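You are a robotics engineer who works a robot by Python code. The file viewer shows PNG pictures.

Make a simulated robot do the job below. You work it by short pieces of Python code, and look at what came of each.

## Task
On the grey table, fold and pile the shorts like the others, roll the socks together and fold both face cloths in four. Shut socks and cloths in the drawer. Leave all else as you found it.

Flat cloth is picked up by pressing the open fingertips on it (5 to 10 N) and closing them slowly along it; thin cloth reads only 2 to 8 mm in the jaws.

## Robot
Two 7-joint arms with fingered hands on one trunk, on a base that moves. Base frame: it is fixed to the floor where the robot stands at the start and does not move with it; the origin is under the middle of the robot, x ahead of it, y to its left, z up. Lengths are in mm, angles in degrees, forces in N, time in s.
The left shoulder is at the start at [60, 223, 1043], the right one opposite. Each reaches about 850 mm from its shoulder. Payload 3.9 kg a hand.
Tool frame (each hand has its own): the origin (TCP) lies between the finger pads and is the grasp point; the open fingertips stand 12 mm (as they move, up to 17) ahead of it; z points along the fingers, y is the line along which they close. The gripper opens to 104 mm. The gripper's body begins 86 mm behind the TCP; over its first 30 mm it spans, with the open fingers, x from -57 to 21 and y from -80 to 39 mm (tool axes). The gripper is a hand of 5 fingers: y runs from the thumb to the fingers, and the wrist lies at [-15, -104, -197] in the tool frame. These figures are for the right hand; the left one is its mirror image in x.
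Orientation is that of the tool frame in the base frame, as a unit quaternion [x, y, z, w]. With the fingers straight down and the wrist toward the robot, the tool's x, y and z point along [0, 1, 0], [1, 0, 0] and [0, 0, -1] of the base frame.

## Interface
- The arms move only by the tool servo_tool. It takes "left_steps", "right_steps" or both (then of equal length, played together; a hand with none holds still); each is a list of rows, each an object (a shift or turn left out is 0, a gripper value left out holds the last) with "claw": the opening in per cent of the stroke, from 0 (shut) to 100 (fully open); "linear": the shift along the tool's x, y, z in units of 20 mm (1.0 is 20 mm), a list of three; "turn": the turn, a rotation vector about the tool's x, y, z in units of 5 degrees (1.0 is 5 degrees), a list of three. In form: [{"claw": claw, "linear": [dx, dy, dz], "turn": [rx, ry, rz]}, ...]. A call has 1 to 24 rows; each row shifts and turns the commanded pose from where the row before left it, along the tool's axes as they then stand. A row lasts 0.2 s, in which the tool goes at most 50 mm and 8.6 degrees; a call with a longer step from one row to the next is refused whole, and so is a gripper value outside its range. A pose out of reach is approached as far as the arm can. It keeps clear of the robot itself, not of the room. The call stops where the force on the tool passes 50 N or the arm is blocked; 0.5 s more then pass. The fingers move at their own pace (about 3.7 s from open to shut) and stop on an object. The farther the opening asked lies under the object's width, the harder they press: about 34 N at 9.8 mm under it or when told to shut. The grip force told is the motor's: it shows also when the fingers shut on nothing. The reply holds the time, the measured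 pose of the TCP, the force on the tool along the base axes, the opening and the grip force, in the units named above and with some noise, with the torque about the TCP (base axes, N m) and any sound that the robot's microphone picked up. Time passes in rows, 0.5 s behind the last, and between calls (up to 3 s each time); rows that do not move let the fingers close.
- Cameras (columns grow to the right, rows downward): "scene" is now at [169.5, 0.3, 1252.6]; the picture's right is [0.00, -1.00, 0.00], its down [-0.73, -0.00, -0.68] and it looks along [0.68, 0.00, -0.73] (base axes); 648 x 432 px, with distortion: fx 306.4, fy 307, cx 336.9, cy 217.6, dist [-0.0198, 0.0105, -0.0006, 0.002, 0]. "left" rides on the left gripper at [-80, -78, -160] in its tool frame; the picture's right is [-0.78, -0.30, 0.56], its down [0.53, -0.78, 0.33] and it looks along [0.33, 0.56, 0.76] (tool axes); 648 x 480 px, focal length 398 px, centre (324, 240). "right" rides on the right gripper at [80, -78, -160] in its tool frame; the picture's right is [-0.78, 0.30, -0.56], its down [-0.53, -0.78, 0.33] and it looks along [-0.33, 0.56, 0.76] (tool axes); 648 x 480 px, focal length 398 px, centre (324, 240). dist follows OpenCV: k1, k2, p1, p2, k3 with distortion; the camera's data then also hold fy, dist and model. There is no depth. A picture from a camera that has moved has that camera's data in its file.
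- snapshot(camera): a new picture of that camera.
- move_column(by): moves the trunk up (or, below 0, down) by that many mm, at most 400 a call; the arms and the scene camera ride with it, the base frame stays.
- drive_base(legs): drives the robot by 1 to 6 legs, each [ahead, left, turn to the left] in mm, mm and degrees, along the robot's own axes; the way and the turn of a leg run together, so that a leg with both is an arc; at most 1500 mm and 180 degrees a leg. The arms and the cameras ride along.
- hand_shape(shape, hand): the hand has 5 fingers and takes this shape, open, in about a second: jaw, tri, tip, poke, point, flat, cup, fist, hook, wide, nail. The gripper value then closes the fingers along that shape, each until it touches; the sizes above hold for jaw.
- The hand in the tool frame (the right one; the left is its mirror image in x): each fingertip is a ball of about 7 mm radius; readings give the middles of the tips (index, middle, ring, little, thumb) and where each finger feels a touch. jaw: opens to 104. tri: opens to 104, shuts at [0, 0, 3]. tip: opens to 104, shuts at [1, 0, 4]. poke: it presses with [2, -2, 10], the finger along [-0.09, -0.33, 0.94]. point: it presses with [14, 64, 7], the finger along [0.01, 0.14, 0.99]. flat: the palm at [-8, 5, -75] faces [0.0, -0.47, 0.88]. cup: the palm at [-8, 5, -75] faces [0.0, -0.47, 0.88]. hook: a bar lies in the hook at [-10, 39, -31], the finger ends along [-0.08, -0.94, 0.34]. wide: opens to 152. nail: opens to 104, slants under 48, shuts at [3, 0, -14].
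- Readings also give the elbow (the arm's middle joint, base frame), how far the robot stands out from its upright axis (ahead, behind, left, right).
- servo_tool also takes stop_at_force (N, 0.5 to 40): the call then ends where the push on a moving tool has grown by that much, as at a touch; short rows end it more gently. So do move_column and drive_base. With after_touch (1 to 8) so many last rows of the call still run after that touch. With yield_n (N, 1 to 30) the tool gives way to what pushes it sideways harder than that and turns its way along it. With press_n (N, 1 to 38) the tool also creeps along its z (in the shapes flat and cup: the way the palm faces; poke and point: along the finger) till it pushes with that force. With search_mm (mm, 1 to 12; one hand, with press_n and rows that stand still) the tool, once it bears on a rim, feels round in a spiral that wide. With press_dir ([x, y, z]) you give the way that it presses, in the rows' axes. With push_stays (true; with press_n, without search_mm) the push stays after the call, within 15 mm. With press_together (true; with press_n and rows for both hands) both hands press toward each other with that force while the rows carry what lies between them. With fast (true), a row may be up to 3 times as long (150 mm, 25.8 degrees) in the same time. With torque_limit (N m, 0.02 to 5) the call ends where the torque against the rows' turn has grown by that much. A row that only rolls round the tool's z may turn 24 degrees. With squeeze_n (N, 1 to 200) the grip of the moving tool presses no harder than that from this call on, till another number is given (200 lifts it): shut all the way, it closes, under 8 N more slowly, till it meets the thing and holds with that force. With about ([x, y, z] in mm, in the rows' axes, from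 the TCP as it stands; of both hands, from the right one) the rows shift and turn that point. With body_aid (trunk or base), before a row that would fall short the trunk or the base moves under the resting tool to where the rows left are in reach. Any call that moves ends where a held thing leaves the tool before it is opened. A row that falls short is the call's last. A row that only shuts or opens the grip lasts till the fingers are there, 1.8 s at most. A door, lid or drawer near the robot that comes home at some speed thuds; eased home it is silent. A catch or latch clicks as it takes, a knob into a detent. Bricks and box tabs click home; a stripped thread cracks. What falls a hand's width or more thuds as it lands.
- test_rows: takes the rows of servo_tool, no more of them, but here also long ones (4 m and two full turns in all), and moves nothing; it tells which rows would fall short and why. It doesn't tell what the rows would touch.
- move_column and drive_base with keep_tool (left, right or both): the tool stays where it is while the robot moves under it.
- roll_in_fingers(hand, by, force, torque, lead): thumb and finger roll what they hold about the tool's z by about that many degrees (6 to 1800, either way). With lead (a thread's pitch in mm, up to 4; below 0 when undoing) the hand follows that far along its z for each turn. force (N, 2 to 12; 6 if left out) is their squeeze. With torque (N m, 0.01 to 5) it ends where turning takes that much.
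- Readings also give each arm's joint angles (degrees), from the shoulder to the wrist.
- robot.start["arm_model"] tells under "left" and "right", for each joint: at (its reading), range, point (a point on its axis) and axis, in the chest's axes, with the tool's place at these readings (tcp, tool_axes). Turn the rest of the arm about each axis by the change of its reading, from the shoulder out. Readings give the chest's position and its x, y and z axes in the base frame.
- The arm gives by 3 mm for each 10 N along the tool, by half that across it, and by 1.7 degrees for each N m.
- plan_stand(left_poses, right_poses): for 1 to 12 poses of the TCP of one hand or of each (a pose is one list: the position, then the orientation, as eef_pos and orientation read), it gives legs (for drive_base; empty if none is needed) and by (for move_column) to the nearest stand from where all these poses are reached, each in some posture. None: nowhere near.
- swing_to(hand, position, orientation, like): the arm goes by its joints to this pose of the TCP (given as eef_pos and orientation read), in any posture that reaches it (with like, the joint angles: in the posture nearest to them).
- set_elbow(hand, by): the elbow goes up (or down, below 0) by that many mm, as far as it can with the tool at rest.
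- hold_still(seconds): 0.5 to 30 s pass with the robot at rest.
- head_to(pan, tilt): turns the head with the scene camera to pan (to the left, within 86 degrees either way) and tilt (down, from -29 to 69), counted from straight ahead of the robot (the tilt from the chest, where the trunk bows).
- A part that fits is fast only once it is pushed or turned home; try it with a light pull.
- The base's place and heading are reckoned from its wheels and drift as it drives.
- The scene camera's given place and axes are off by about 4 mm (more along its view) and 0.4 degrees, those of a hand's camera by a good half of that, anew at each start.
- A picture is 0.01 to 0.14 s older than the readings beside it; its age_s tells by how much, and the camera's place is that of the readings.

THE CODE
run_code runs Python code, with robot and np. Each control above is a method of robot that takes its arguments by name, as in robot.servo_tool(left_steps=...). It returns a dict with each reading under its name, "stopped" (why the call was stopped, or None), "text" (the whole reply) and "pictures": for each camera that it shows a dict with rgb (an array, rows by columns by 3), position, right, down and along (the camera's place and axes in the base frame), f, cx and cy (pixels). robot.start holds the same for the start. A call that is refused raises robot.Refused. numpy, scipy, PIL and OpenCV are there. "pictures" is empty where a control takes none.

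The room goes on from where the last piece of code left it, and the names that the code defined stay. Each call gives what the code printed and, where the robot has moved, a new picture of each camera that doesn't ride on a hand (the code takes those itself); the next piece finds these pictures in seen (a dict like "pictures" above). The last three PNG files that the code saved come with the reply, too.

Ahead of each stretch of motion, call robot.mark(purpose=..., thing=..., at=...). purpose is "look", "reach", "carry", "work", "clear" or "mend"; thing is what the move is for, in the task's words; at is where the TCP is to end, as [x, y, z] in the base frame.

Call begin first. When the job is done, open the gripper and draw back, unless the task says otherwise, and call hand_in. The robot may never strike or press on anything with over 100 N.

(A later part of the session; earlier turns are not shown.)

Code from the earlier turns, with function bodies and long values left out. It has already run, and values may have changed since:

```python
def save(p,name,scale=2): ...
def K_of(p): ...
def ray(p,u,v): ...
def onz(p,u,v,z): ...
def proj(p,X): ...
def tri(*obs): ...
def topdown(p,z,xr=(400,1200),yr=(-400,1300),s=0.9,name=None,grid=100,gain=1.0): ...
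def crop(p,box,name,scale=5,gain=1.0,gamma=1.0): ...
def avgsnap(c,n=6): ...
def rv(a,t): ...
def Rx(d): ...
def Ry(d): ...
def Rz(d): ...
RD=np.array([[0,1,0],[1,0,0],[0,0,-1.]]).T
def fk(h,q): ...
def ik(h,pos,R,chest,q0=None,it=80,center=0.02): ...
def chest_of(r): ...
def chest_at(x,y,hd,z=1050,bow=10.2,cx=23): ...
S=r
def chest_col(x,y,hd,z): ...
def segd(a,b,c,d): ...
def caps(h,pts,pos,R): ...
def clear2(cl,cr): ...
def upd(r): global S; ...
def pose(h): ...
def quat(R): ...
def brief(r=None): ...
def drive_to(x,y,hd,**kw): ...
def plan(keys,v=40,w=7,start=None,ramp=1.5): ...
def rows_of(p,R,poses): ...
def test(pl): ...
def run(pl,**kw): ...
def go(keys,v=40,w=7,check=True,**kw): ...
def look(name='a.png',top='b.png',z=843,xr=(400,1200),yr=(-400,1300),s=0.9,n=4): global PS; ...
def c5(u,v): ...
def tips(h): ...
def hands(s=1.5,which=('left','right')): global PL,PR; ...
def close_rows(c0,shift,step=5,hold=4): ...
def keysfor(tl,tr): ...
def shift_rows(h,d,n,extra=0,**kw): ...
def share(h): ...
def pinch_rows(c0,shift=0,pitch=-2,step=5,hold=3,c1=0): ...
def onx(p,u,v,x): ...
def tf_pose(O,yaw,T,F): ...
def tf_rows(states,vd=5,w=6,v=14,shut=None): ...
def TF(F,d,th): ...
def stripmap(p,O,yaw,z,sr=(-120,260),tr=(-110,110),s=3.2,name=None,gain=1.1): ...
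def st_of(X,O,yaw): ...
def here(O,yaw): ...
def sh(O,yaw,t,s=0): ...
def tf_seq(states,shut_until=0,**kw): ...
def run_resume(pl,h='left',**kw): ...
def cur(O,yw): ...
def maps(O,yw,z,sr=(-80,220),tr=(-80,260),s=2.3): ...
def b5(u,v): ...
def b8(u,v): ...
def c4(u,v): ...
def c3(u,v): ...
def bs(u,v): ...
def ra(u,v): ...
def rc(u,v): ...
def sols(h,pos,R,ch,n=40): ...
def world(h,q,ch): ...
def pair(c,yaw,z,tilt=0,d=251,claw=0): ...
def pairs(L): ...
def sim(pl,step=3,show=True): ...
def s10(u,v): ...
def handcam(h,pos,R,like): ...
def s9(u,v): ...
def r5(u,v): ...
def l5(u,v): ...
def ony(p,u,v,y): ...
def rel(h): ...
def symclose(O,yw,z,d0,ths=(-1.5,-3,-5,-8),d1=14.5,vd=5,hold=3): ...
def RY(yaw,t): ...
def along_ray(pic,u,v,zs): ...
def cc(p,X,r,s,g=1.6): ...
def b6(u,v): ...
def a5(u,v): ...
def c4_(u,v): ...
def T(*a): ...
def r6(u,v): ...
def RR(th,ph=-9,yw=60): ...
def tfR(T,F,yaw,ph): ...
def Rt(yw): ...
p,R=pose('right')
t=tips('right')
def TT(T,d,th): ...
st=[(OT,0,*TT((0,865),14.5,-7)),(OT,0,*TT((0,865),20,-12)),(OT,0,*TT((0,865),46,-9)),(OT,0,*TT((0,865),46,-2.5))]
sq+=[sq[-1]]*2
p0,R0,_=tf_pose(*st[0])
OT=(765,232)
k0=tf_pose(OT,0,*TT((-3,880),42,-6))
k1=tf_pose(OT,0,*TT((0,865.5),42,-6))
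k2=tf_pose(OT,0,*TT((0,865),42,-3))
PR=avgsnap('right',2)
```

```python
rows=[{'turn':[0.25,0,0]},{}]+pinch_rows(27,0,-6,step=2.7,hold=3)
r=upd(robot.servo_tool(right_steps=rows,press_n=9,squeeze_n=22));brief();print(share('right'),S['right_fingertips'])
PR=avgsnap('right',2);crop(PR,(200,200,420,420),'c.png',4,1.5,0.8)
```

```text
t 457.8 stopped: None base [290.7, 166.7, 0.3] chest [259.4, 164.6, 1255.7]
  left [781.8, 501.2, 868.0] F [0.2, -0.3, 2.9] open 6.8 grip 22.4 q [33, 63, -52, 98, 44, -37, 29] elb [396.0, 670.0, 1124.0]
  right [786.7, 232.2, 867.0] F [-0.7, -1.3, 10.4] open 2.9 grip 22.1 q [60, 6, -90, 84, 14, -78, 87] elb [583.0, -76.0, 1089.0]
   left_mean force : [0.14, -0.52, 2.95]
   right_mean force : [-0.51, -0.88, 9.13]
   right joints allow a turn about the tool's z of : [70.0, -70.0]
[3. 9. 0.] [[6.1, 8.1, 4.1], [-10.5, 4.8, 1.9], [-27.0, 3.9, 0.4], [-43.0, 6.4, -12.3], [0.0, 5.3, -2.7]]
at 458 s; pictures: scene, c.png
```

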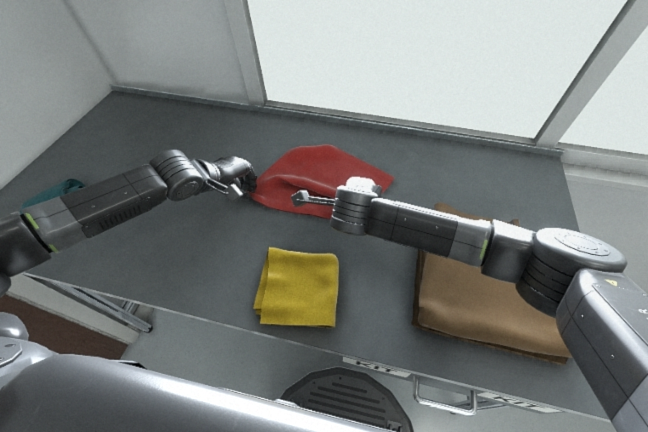

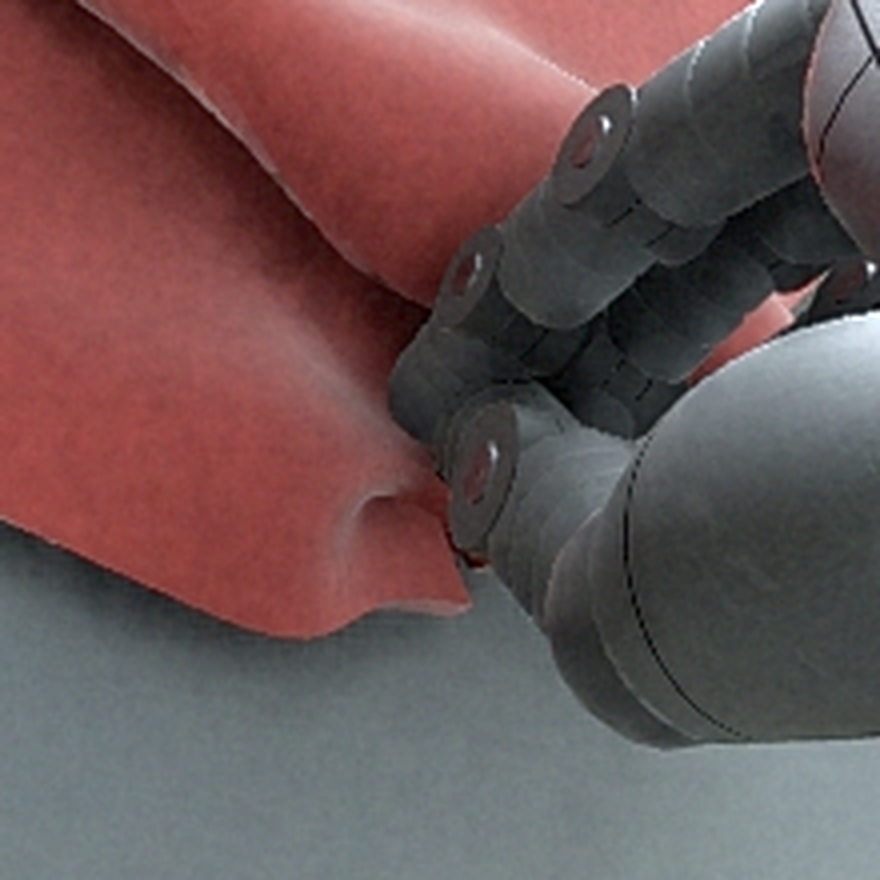

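```python
def RR2(roll,yaw=0,th=0): return Rz(yaw)@Rx(roll)@RD@Rx(th)
print(RR2(40).round(2))
r=go({'right':[((784,230,880),RY(0,-5),25),((778,215,915),RY(0,-4),40)],'left':[((783,500,882),RY(-12,-6),0),((787,495,915),RY(-10,-6),0)]},10);brief()
PL=avgsnap('left',2);crop(PL,(230,200,480,420),'c.png',4,1.5,0.8)
K={'right':[((765,150,985),RR2(12),45),((760,120,1010),RR2(25),45)],'left':[((815,450,1050),RY(-8,-10),0),((800,410,1195),RY(-5,-20),0)]}
pl=plan(K,24,6,ramp=2.5);print(test(pl));sim(pl,4)
```

```text
[[ 0.    1.    0.  ]
 [ 0.77  0.    0.64]
 [ 0.64  0.   -0.77]]
t 460.3 stopped: None base [290.7, 166.7, 0.3] chest [261.1, 165.2, 1255.6]
  left [788.1, 493.8, 914.4] F [-0.3, -0.4, 0.0] open 6.8 grip 22.1 q [37, 64, -50, 103, 46, -46, 32] elb [403.0, 673.0, 1136.0]
  right [778.5, 215.0, 909.6] F [0.5, -0.1, -0.7] open 41.4 grip 0.0 q [62, 10, -85, 91, 23, -84, 82] elb [590.0, -97.0, 1106.0]
   left joints allow a turn about the tool's z of : [180.0, -150.0]
   right joints allow a turn about the tool's z of : [90.0, -150.0]
every row is in reach
0 l e0 q[38, 63, -50, 103, 46, -47, 31] elb[405, 674, 1134] wr[670, 529, 1104] | r e0 q[63, 11, -84, 92, 23, -84, 82] elb[590, -98, 1107] wr[662, 196, 1103] gap 75
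4 l e0 q[46, 61, -48, 107, 48, -58, 34] elb[430, 667, 1144] wr[682, 501, 1177] | r e0 q[64, 22, -78, 104, 31, -83, 81] elb[583, -161, 1125] wr[660, 130, 1155] gap 110
8 l e0 q[55, 59, -46, 112, 49, -69, 38] elb[455, 661, 1162] wr[673, 472, 1257] | r e0 q[64, 31, -73, 111, 38, -77, 81] elb[564, -211, 1135] wr[659, 73, 1181] gap 143
12 l e0 q[66, 57, -44, 118, 49, -79, 44] elb[478, 655, 1188] wr[644, 445, 1330] | r e0 q[62, 38, -69, 115, 41, -69, 81] elb[540, -246, 1134] wr[656, 30, 1184] gap 180
14 l e0 q[68, 56, -45, 119, 49, -80, 45] elb[481, 654, 1197] wr[636, 439, 1345] | r e0 q[61, 39, -69, 115, 41, -68, 82] elb[536, -251, 1133] wr[656, 23, 1182] gap 189
at 460 s; pictures: scene, c.png
```

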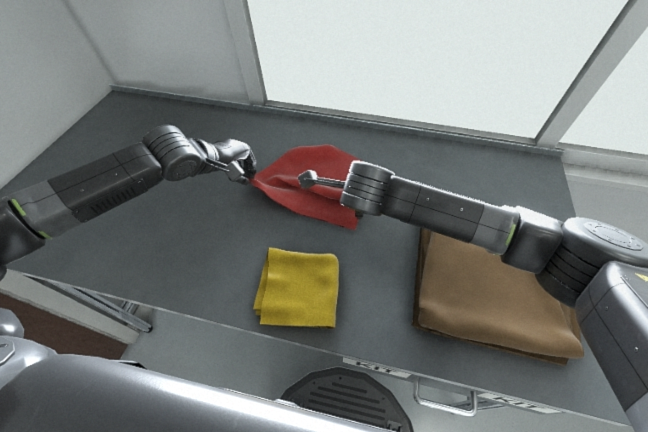

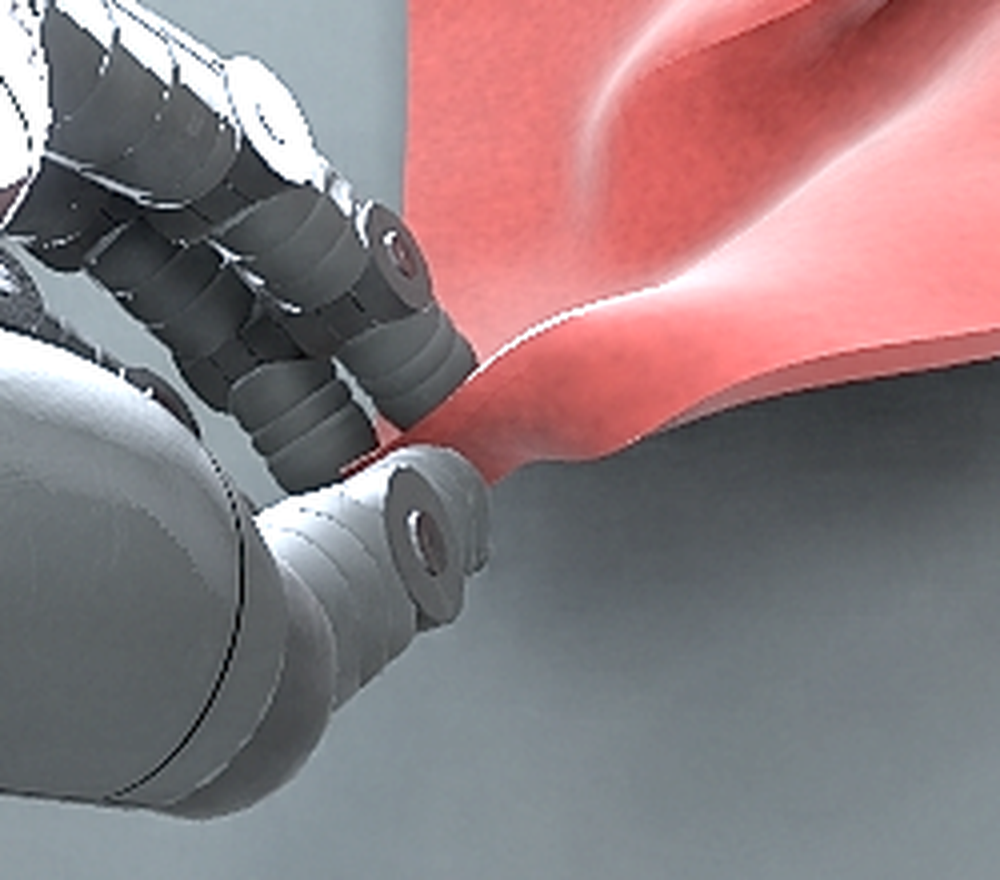

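```python
robot.mark(purpose='work',thing='red face cloth: lift to hang',at=[800,410,1195])
r=run(pl);brief()
look('a.png',None);hands(1.2)
```

```text
t 463.8 stopped: None base [290.7, 166.7, 0.3] chest [261.2, 163.7, 1255.3]
  left [798.5, 407.7, 1195.2] F [-0.3, -0.6, 0.3] open 5.8 grip 22.9 q [66, 55, -42, 120, 48, -82, 44] elb [484.0, 648.0, 1189.0]
  right [760.3, 119.0, 1009.4] F [0.0, 0.2, -0.1] open 44.6 grip 0.1 q [60, 39, -68, 115, 41, -69, 81] elb [536.0, -251.0, 1129.0]
   left joints allow a turn about the tool's z of : [210.0, -120.0]
   right joints allow a turn about the tool's z of : [110.0, -50.0]
at 467 s; pictures: scene, a.png, c.png
```

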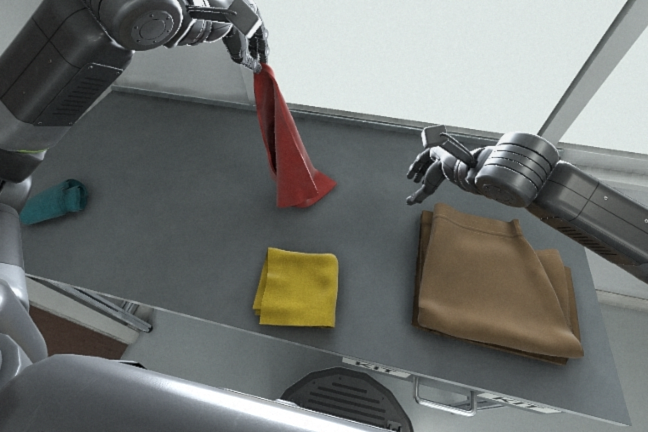

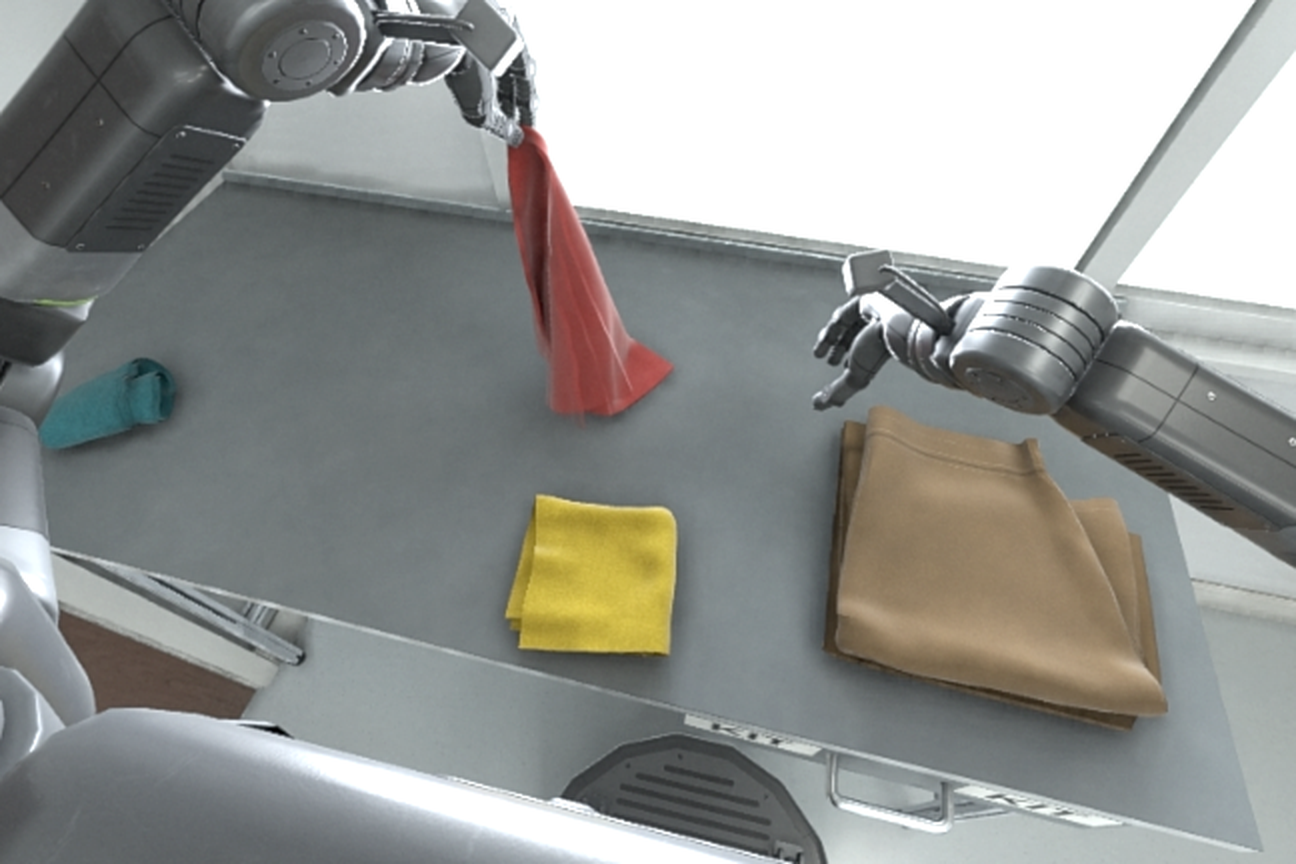

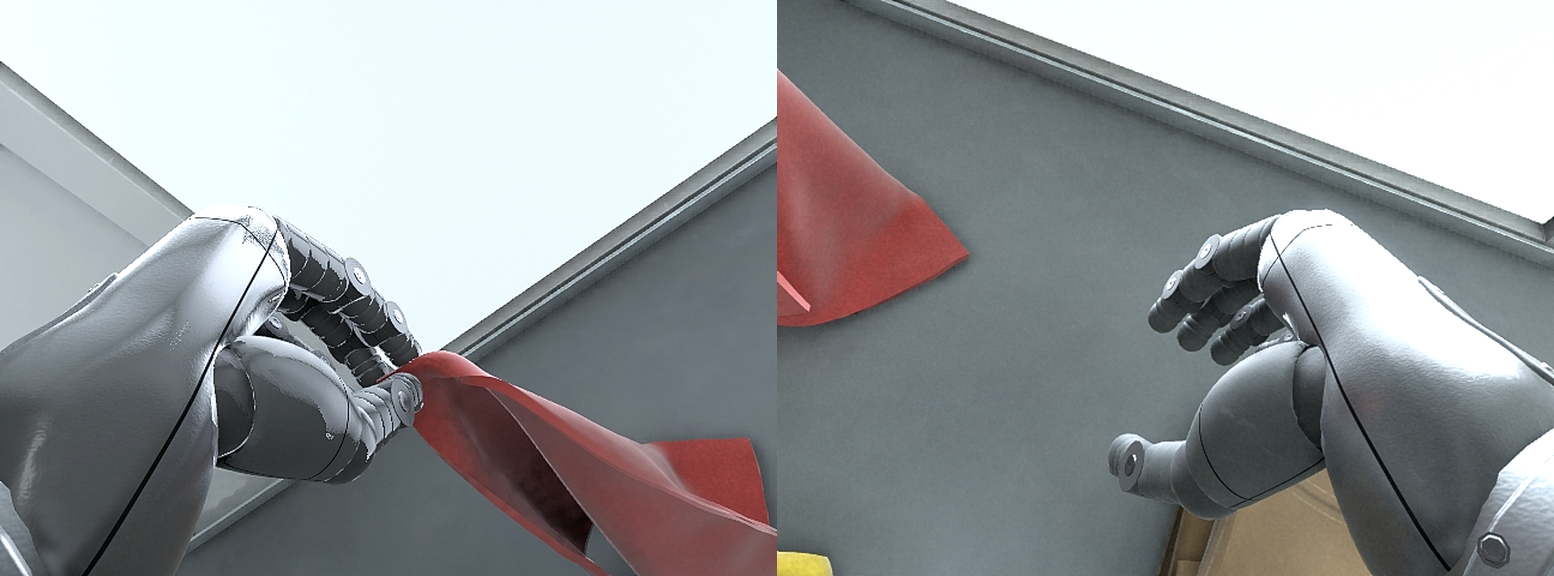

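```python
PS=avgsnap('scene',1);PL=avgsnap('left',1);PR=avgsnap('right',1)
crop(PS,(230,50,360,225),'a.png',6,1.6,0.8);crop(PL,(300,250,648,480),'c.png',3.6,1.4,0.8);crop(PR,(0,30,220,320),'b.png',3.5,1.4,0.8)
```

```text
at 467 s; pictures: a.png, c.png, b.png
```

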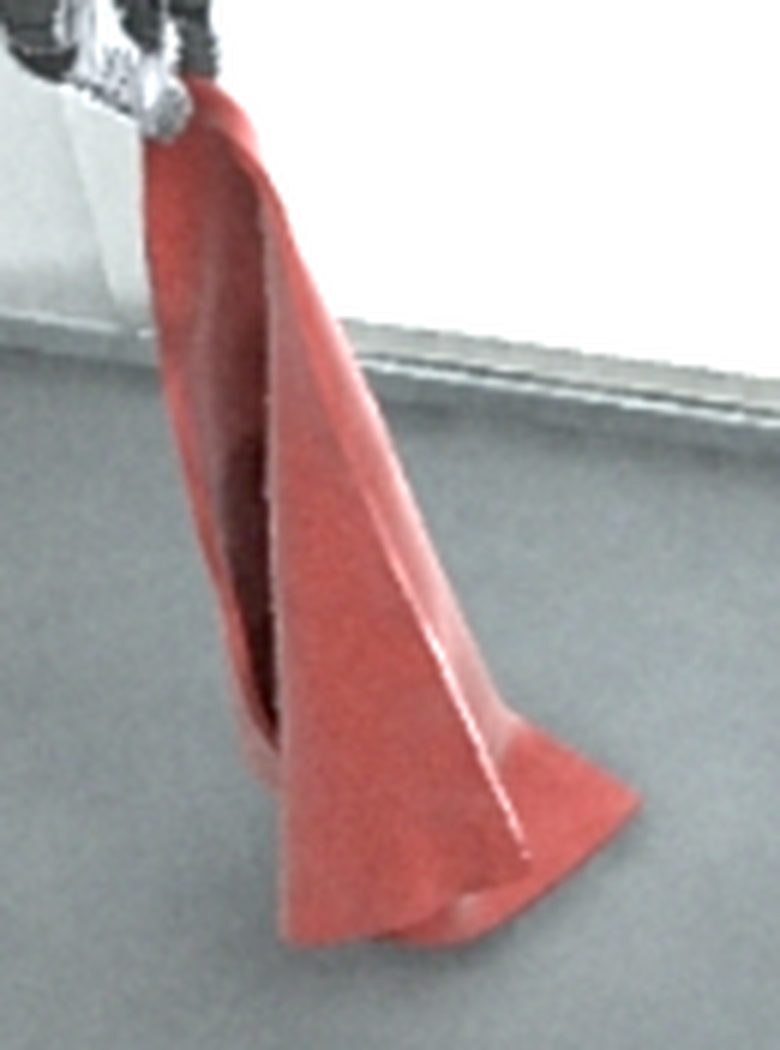

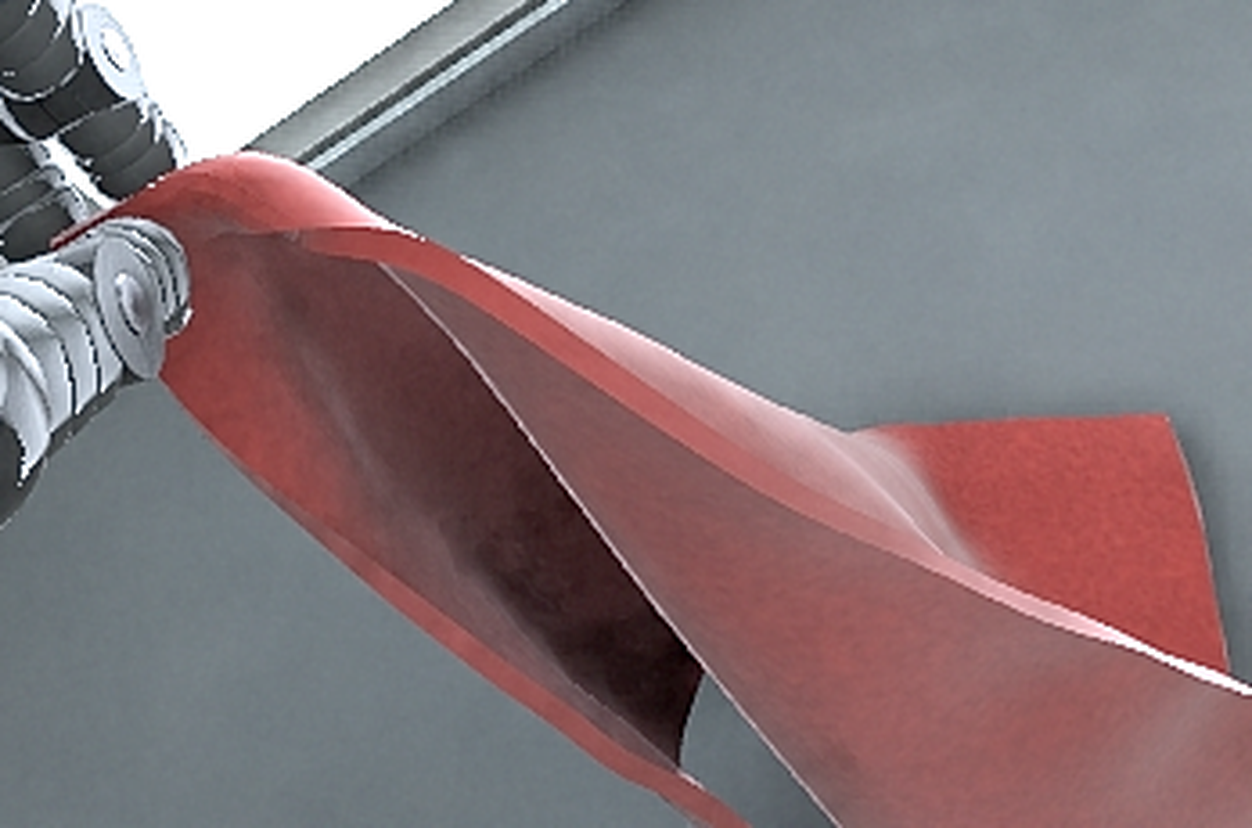

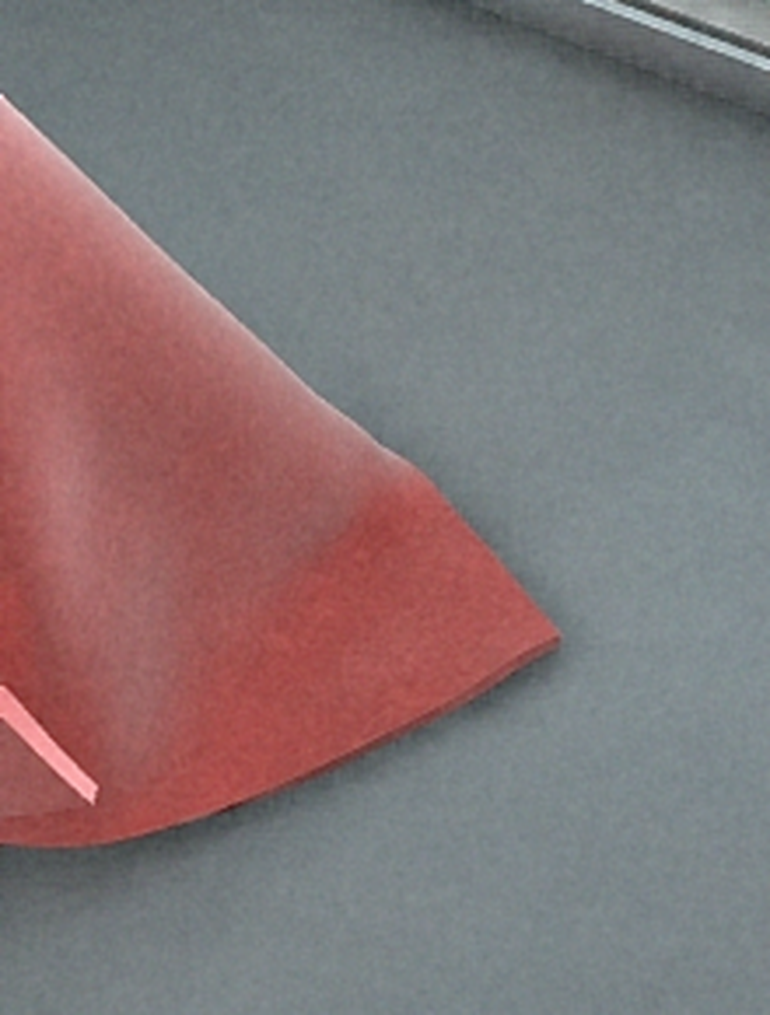

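```python
import inspect
look('a.png',None,n=6); hands(1.5); brief()
crop(PS,(200,30,400,230),'b.png',5,1.3,0.8)
```

```text
t 463.8 stopped: None base [290.7, 166.7, 0.3] chest [261.2, 163.7, 1255.3]
  left [798.5, 407.7, 1195.2] F [-0.3, -0.6, 0.3] open 5.8 grip 22.9 q [66, 55, -42, 120, 48, -82, 44] elb [484.0, 648.0, 1189.0]
  right [760.3, 119.0, 1009.4] F [0.0, 0.2, -0.1] open 44.6 grip 0.1 q [60, 39, -68, 115, 41, -69, 81] elb [536.0, -251.0, 1129.0]
   left joints allow a turn about the tool's z of : [210.0, -120.0]
   right joints allow a turn about the tool's z of : [110.0, -50.0]
at 467 s; pictures: a.png, c.png, b.png
```

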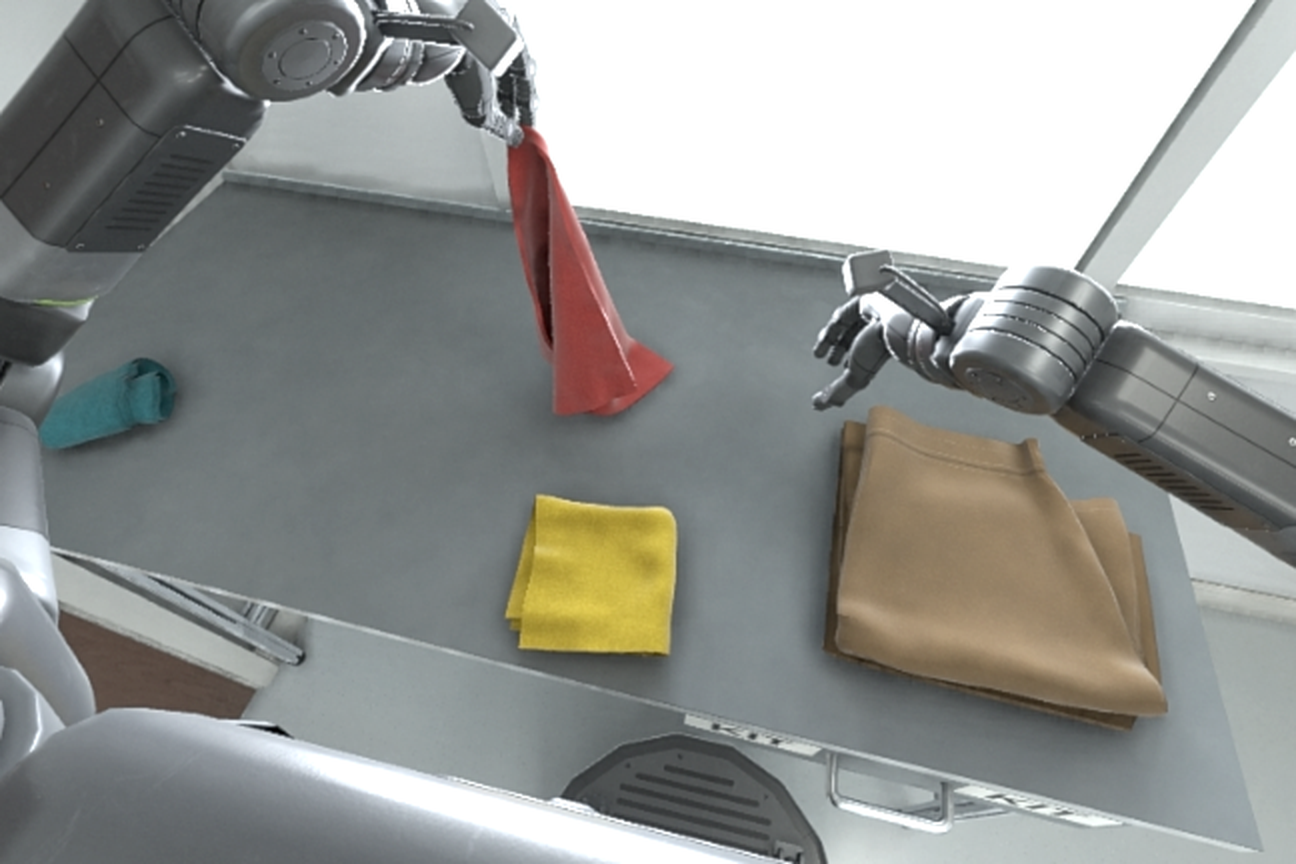

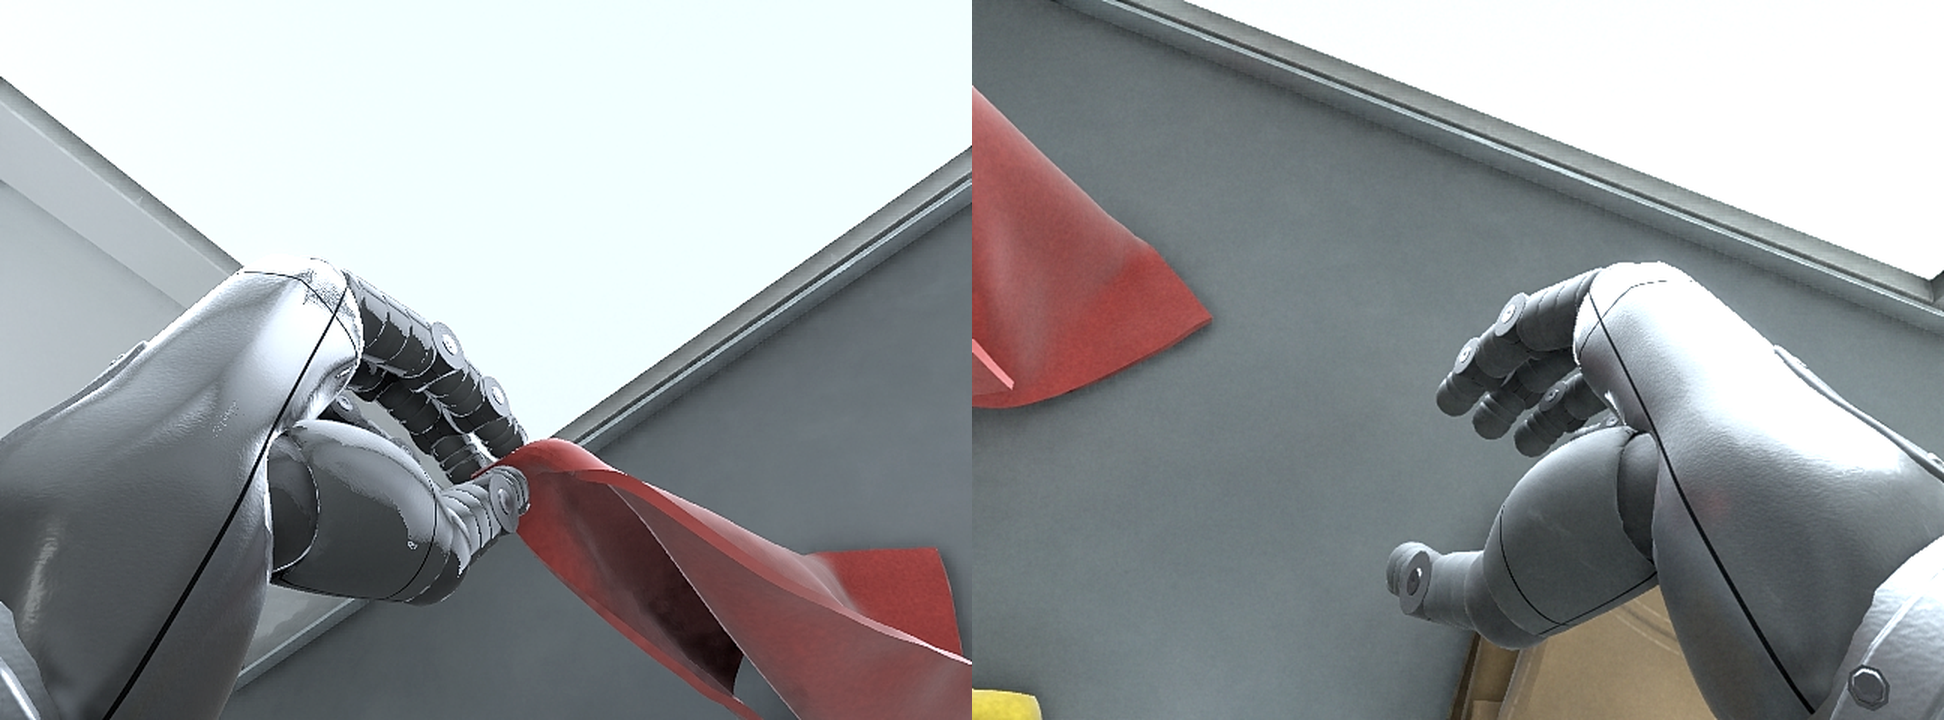

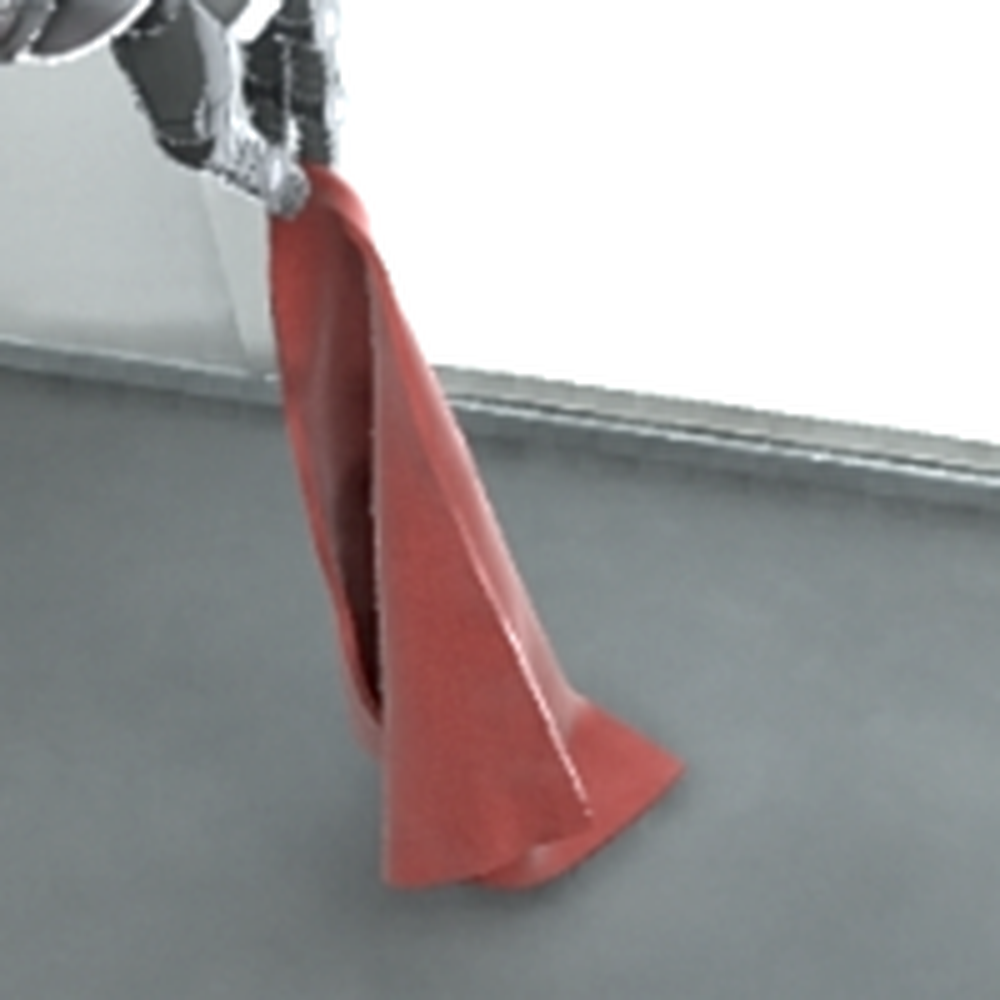

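```python
crop(PS,(265,150,345,220),'a.png',12,1.5,0.8)
crop(PR,(0,170,140,310),'b.png',7,1.4,0.8)
crop(PL,(330,280,648,480),'c.png',4,1.3,0.8)
print(tri((PS,200+590/5,30+815/5),(PR,(1013-972)/1.5,389/1.5)))
print(PS['position'],PR['position'],PL['position'])
```

```text
(array([761.5, 309.8, 930.9]), [3.0, 3.0])
[ 353.1  179.4 1454.6] [ 683.8  125.3 1189.1] [ 663.2  339.4 1317.9]
at 467 s; pictures: a.png, b.png, c.png
```

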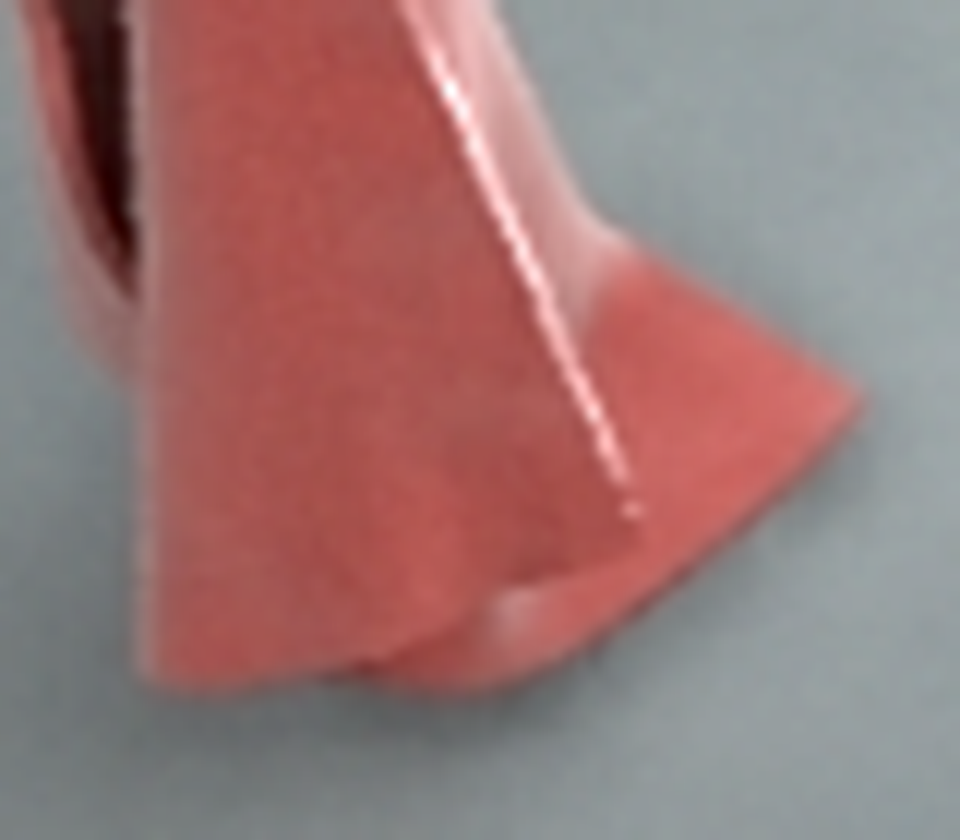

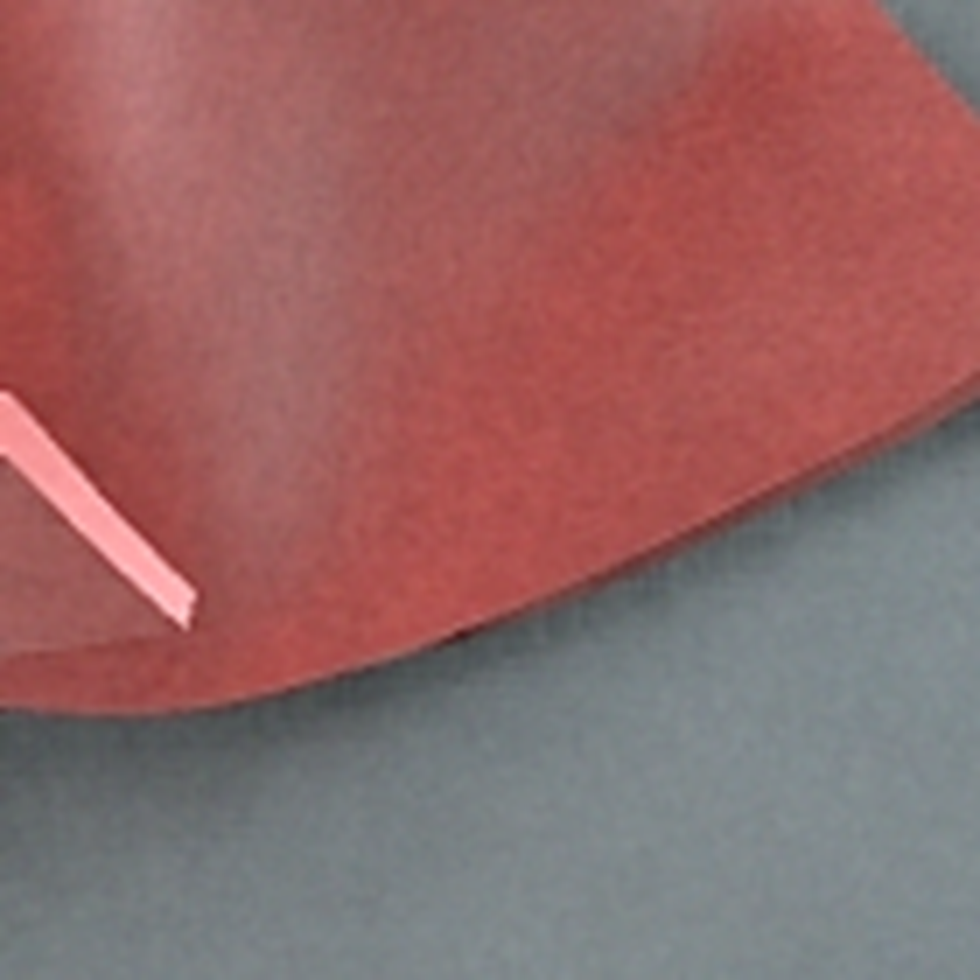

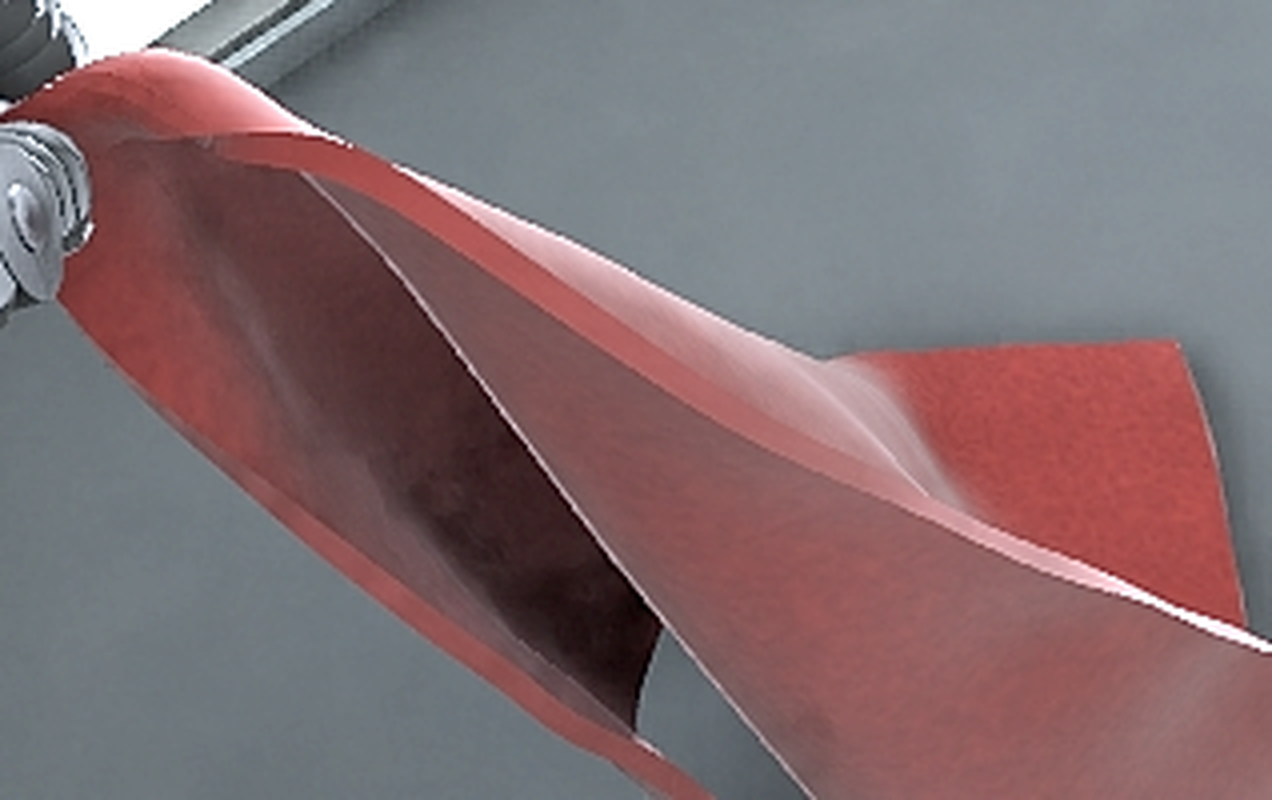

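```python
D,e=tri((PS,265+640/12-.5,150+528/12-.5),(PR,190/7-.5,170+612/7-.5));print('D',D,e)
C,e=tri((PS,265+868/12-.5,150+400/12-.5),(PR,(1212-972)/1.5-.5,320/1.5-.5),(PL,330+1178/4-.5,280+341/4-.5));print('C',C,e)
def epi(p1,uv,p2,poly):
    # intersect ray of p1 with polyline in p2
    o,d=ray(p1,*uv);ts=np.linspace(50,1000,4000);X=o+ts[:,None]*d;U=proj(p2,X)
    poly=np.array(poly,float);best=None
    dd=np.full(len(ts),1e9)
    for a,b in zip(poly[:-1],poly[1:]):
        t=np.clip(((U-a)@(b-a))/((b-a)@(b-a)),0,1);dd=np.minimum(dd,np.linalg.norm(U-(a+t[:,None]*(b-a)),axis=1))
    i=dd.argmin();return X[i].round(1),round(dd[i],2)
hemS=[(265+x/12-.5,150+y/12-.5) for x,y in [(640,528),(545,305),(450,95),(405,0)]]+[(200+x/5-.5,30+y/5-.5) for x,y in [(450,510),(410,380),(380,270)]]
print('hem AD',epi(PR,(0-.5,170+423/7-.5),PS,hemS))
for x,y in [(1272,645),(1100,580),(950,512),(800,455),(650,375)]:
    print('hem AD L',epi(PL,(330+x/4-.5,280+y/4-.5),PS,hemS))
dcS=[(265+x/12-.5,150+y/12-.5) for x,y in [(640,540),(600,565),(500,595),(400,650),(320,675),(200,692),(145,680)]]
print('hem DC',epi(PR,(0-.5,170+657/7-.5),PS,dcS))
lowS=[(265+x/12-.5,150+y/12-.5) for x,y in [(320,675),(400,690),(480,692),(560,660),(700,565),(868,400)]]
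for x,y in [(0,708),(150,714),(400,655),(700,530)]:
    print('low hem',epi(PR,(x/7-.5,170+y/7-.5),PS,lowS))
for z in (880,890,900,910): print(z,onz(PS,265+145/12-.5,150+680/12-.5,z).round(), np.linalg.norm(onz(PS,265+145/12-.5,150+680/12-.5,z)-D).round())
print(np.linalg.norm(D-pose('left')[0]), tips('left'))
```

```text
D [762.4 311.1 929.4] [1.8, 1.8]
C [867.6 290.9 853.1] [1.7, 1.7, 1.9]
hem AD (array([763.7, 317.8, 953.1]), np.float64(0.01))
hem AD L (array([ 755.1,  326.6, 1009.8]), np.float64(0.0))
hem AD L (array([ 751.8,  340.1, 1066.7]), np.float64(0.0))
hem AD L (array([ 767.8,  350.4, 1064.3]), np.float64(0.0))
hem AD L (array([ 775.1,  361.5, 1082.7]), np.float64(0.24))
hem AD L (array([ 815.4,  378.7, 1047.3]), np.float64(0.16))
hem DC (array([749.2, 315.1, 936.7]), np.float64(0.0))
low hem (array([761.3, 361.4, 869.4]), np.float64(0.0))
low hem (array([748.6, 299.1, 938.8]), np.float64(0.0))
low hem (array([790.5, 344.1, 844.6]), np.float64(0.0))
low hem (array([870.4, 396.1, 716.6]), np.float64(0.0))
880 [745. 410. 880.] 112.0
890 [738. 406. 890.] 106.0
900 [732. 402. 900.] 101.0
910 [725. 398. 910.] 97.0
285.1042090183869 [[ 810.6  399.8 1195.5]
 [ 811.   416.6 1196.1]
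 [ 806.6  435.3 1196.6]
 [ 805.7  449.9 1209.2]
 [ 795.1  407.2 1192.5]]
at 467 s; pictures: none, as the robot has not moved
```

```python
un=lambda a:np.array(a,float)/np.linalg.norm(a)
u=un([0.05,0.27,0.96])
for p,a,b in [(PR,(190/7,170+625/7),(0,170+657/7)),(PS,(265+640/12,150+540/12),(265+500/12,150+595/12)),(PS,(265+640/12,150+540/12),(265+200/12,150+692/12))]:
    n=np.cross(ray(p,*a)[1],ray(p,*b)[1]);v=un(np.cross(n,u));v*=np.sign(v[1]);print(v.round(2))
for x,y in [(480,692),(560,660),(700,565),(600,230),(585,330)]: print(onz(PS,265+x/12,150+y/12,855).round())
v=un([-0.25,0.93,-0.25]);G=D+18*u+15*v;print(G)
for yaw,roll,th in [(0,60,0),(12,60,0),(12,65,0),(15,60,-10),(15,55,0)]:
    R=RR2(roll,yaw,th);print(yaw,roll,th,'y',R[:,1].round(2),'z',R[:,2].round(2),'x.u',np.degrees(np.arccos(R[:,0]@u)).round())
    pl=plan({'right':[(G-70*R[:,2]+[0,0,5],R,34),(G,R,34)]},v=[30,16],w=7);print(test(pl));sim(pl,20)
```

```text
[-0.45  0.86 -0.22]
[-0.49  0.85 -0.21]
[-0.43  0.87 -0.22]
[773. 351. 855.]
[784. 337. 855.]
[814. 315. 855.]
[902. 360. 855.]
[872. 355. 855.]
[759.53227088 329.98829211 942.9368963 ]
0 60 0 y [1. 0. 0.] z [ 0.    0.87 -0.5 ] x.u 15.0
every row is in reach
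0 r e0 q[59, 38, -67, 115, 41, -68, 82] elb[537, -246, 1125] wr[657, 27, 1179] gap 184
11 r e0 q[36, 12, -62, 91, 17, -34, 93] elb[500, -107, 999] wr[655, 152, 1029] gap 157
12 60 0 y [0.98 0.21 0.  ] z [-0.18  0.85 -0.5 ] x.u 16.0
every row is in reach
0 r e0 q[60, 38, -67, 114, 42, -67, 81] elb[537, -246, 1126] wr[660, 26, 1180] gap 185
11 r e0 q[45, 14, -67, 84, 47, -26, 69] elb[532, -122, 1031] wr[694, 134, 1029] gap 159
12 65 0 y [0.98 0.21 0.  ] z [-0.19  0.89 -0.42] x.u 12.0
every row is in reach
0 r e0 q[59, 38, -67, 114, 42, -67, 81] elb[537, -246, 1125] wr[660, 25, 1178] gap 186
11 r e0 q[44, 15, -68, 83, 54, -20, 65] elb[528, -125, 1029] wr[696, 127, 1013] gap 172
15 60 -10 y [0.99 0.11 0.09] z [-0.05  0.87 -0.49] x.u 17.0
every row is in reach
0 r e0 q[59, 38, -67, 114, 41, -67, 81] elb[537, -246, 1125] wr[658, 27, 1179] gap 185
11 r e0 q[38, 13, -64, 88, 26, -26, 82] elb[508, -117, 1008] wr[668, 140, 1018] gap 169
15 55 0 y [0.97 0.26 0.  ] z [-0.21  0.79 -0.57] x.u 22.0
every row is in reach
0 r e0 q[60, 38, -67, 114, 42, -67, 81] elb[538, -245, 1126] wr[660, 27, 1181] gap 184
11 r e0 q[48, 14, -69, 84, 51, -30, 65] elb[544, -119, 1044] wr[703, 139, 1044] gap 146
at 467 s; pictures: scene
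```

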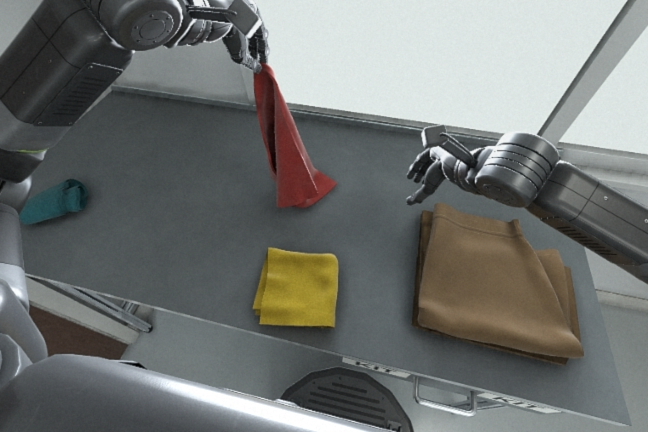

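```python
v=un([-0.45,0.86,-0.22]);G=D+18*u+15*v;RG=RR2(62,20,0)
robot.mark(purpose='reach',thing='red face cloth',at=G.round().tolist())
r=go({'right':[(G-55*RG[:,2],RG,32)]},v=30,w=6);brief()
look('a.png',None);hands(1.5,('right',));crop(PS,(250,120,400,240),'b.png',6,1.3,0.8)
print(proj(PR,[D,G]))
```

```text
t 469.3 stopped: None base [290.7, 166.7, 0.3] chest [261.5, 164.4, 1255.6]
  left [798.7, 408.6, 1194.8] F [-0.3, -0.6, 0.2] open 5.8 grip 21.7 q [66, 55, -42, 120, 48, -82, 44] elb [484.0, 648.0, 1189.0]
  right [773.3, 284.8, 969.8] F [-0.1, -0.4, -0.4] open 34.6 grip 0.1 q [51, 22, -69, 83, 87, -25, 36] elb [548.0, -161.0, 1066.0]
   right joints allow a turn about the tool's z of : [0.0, 0.0]
[[305.15952502 349.06252047]
 [268.00244226 334.21460647]]
at 470 s; pictures: scene, a.png, c.png, b.png
```

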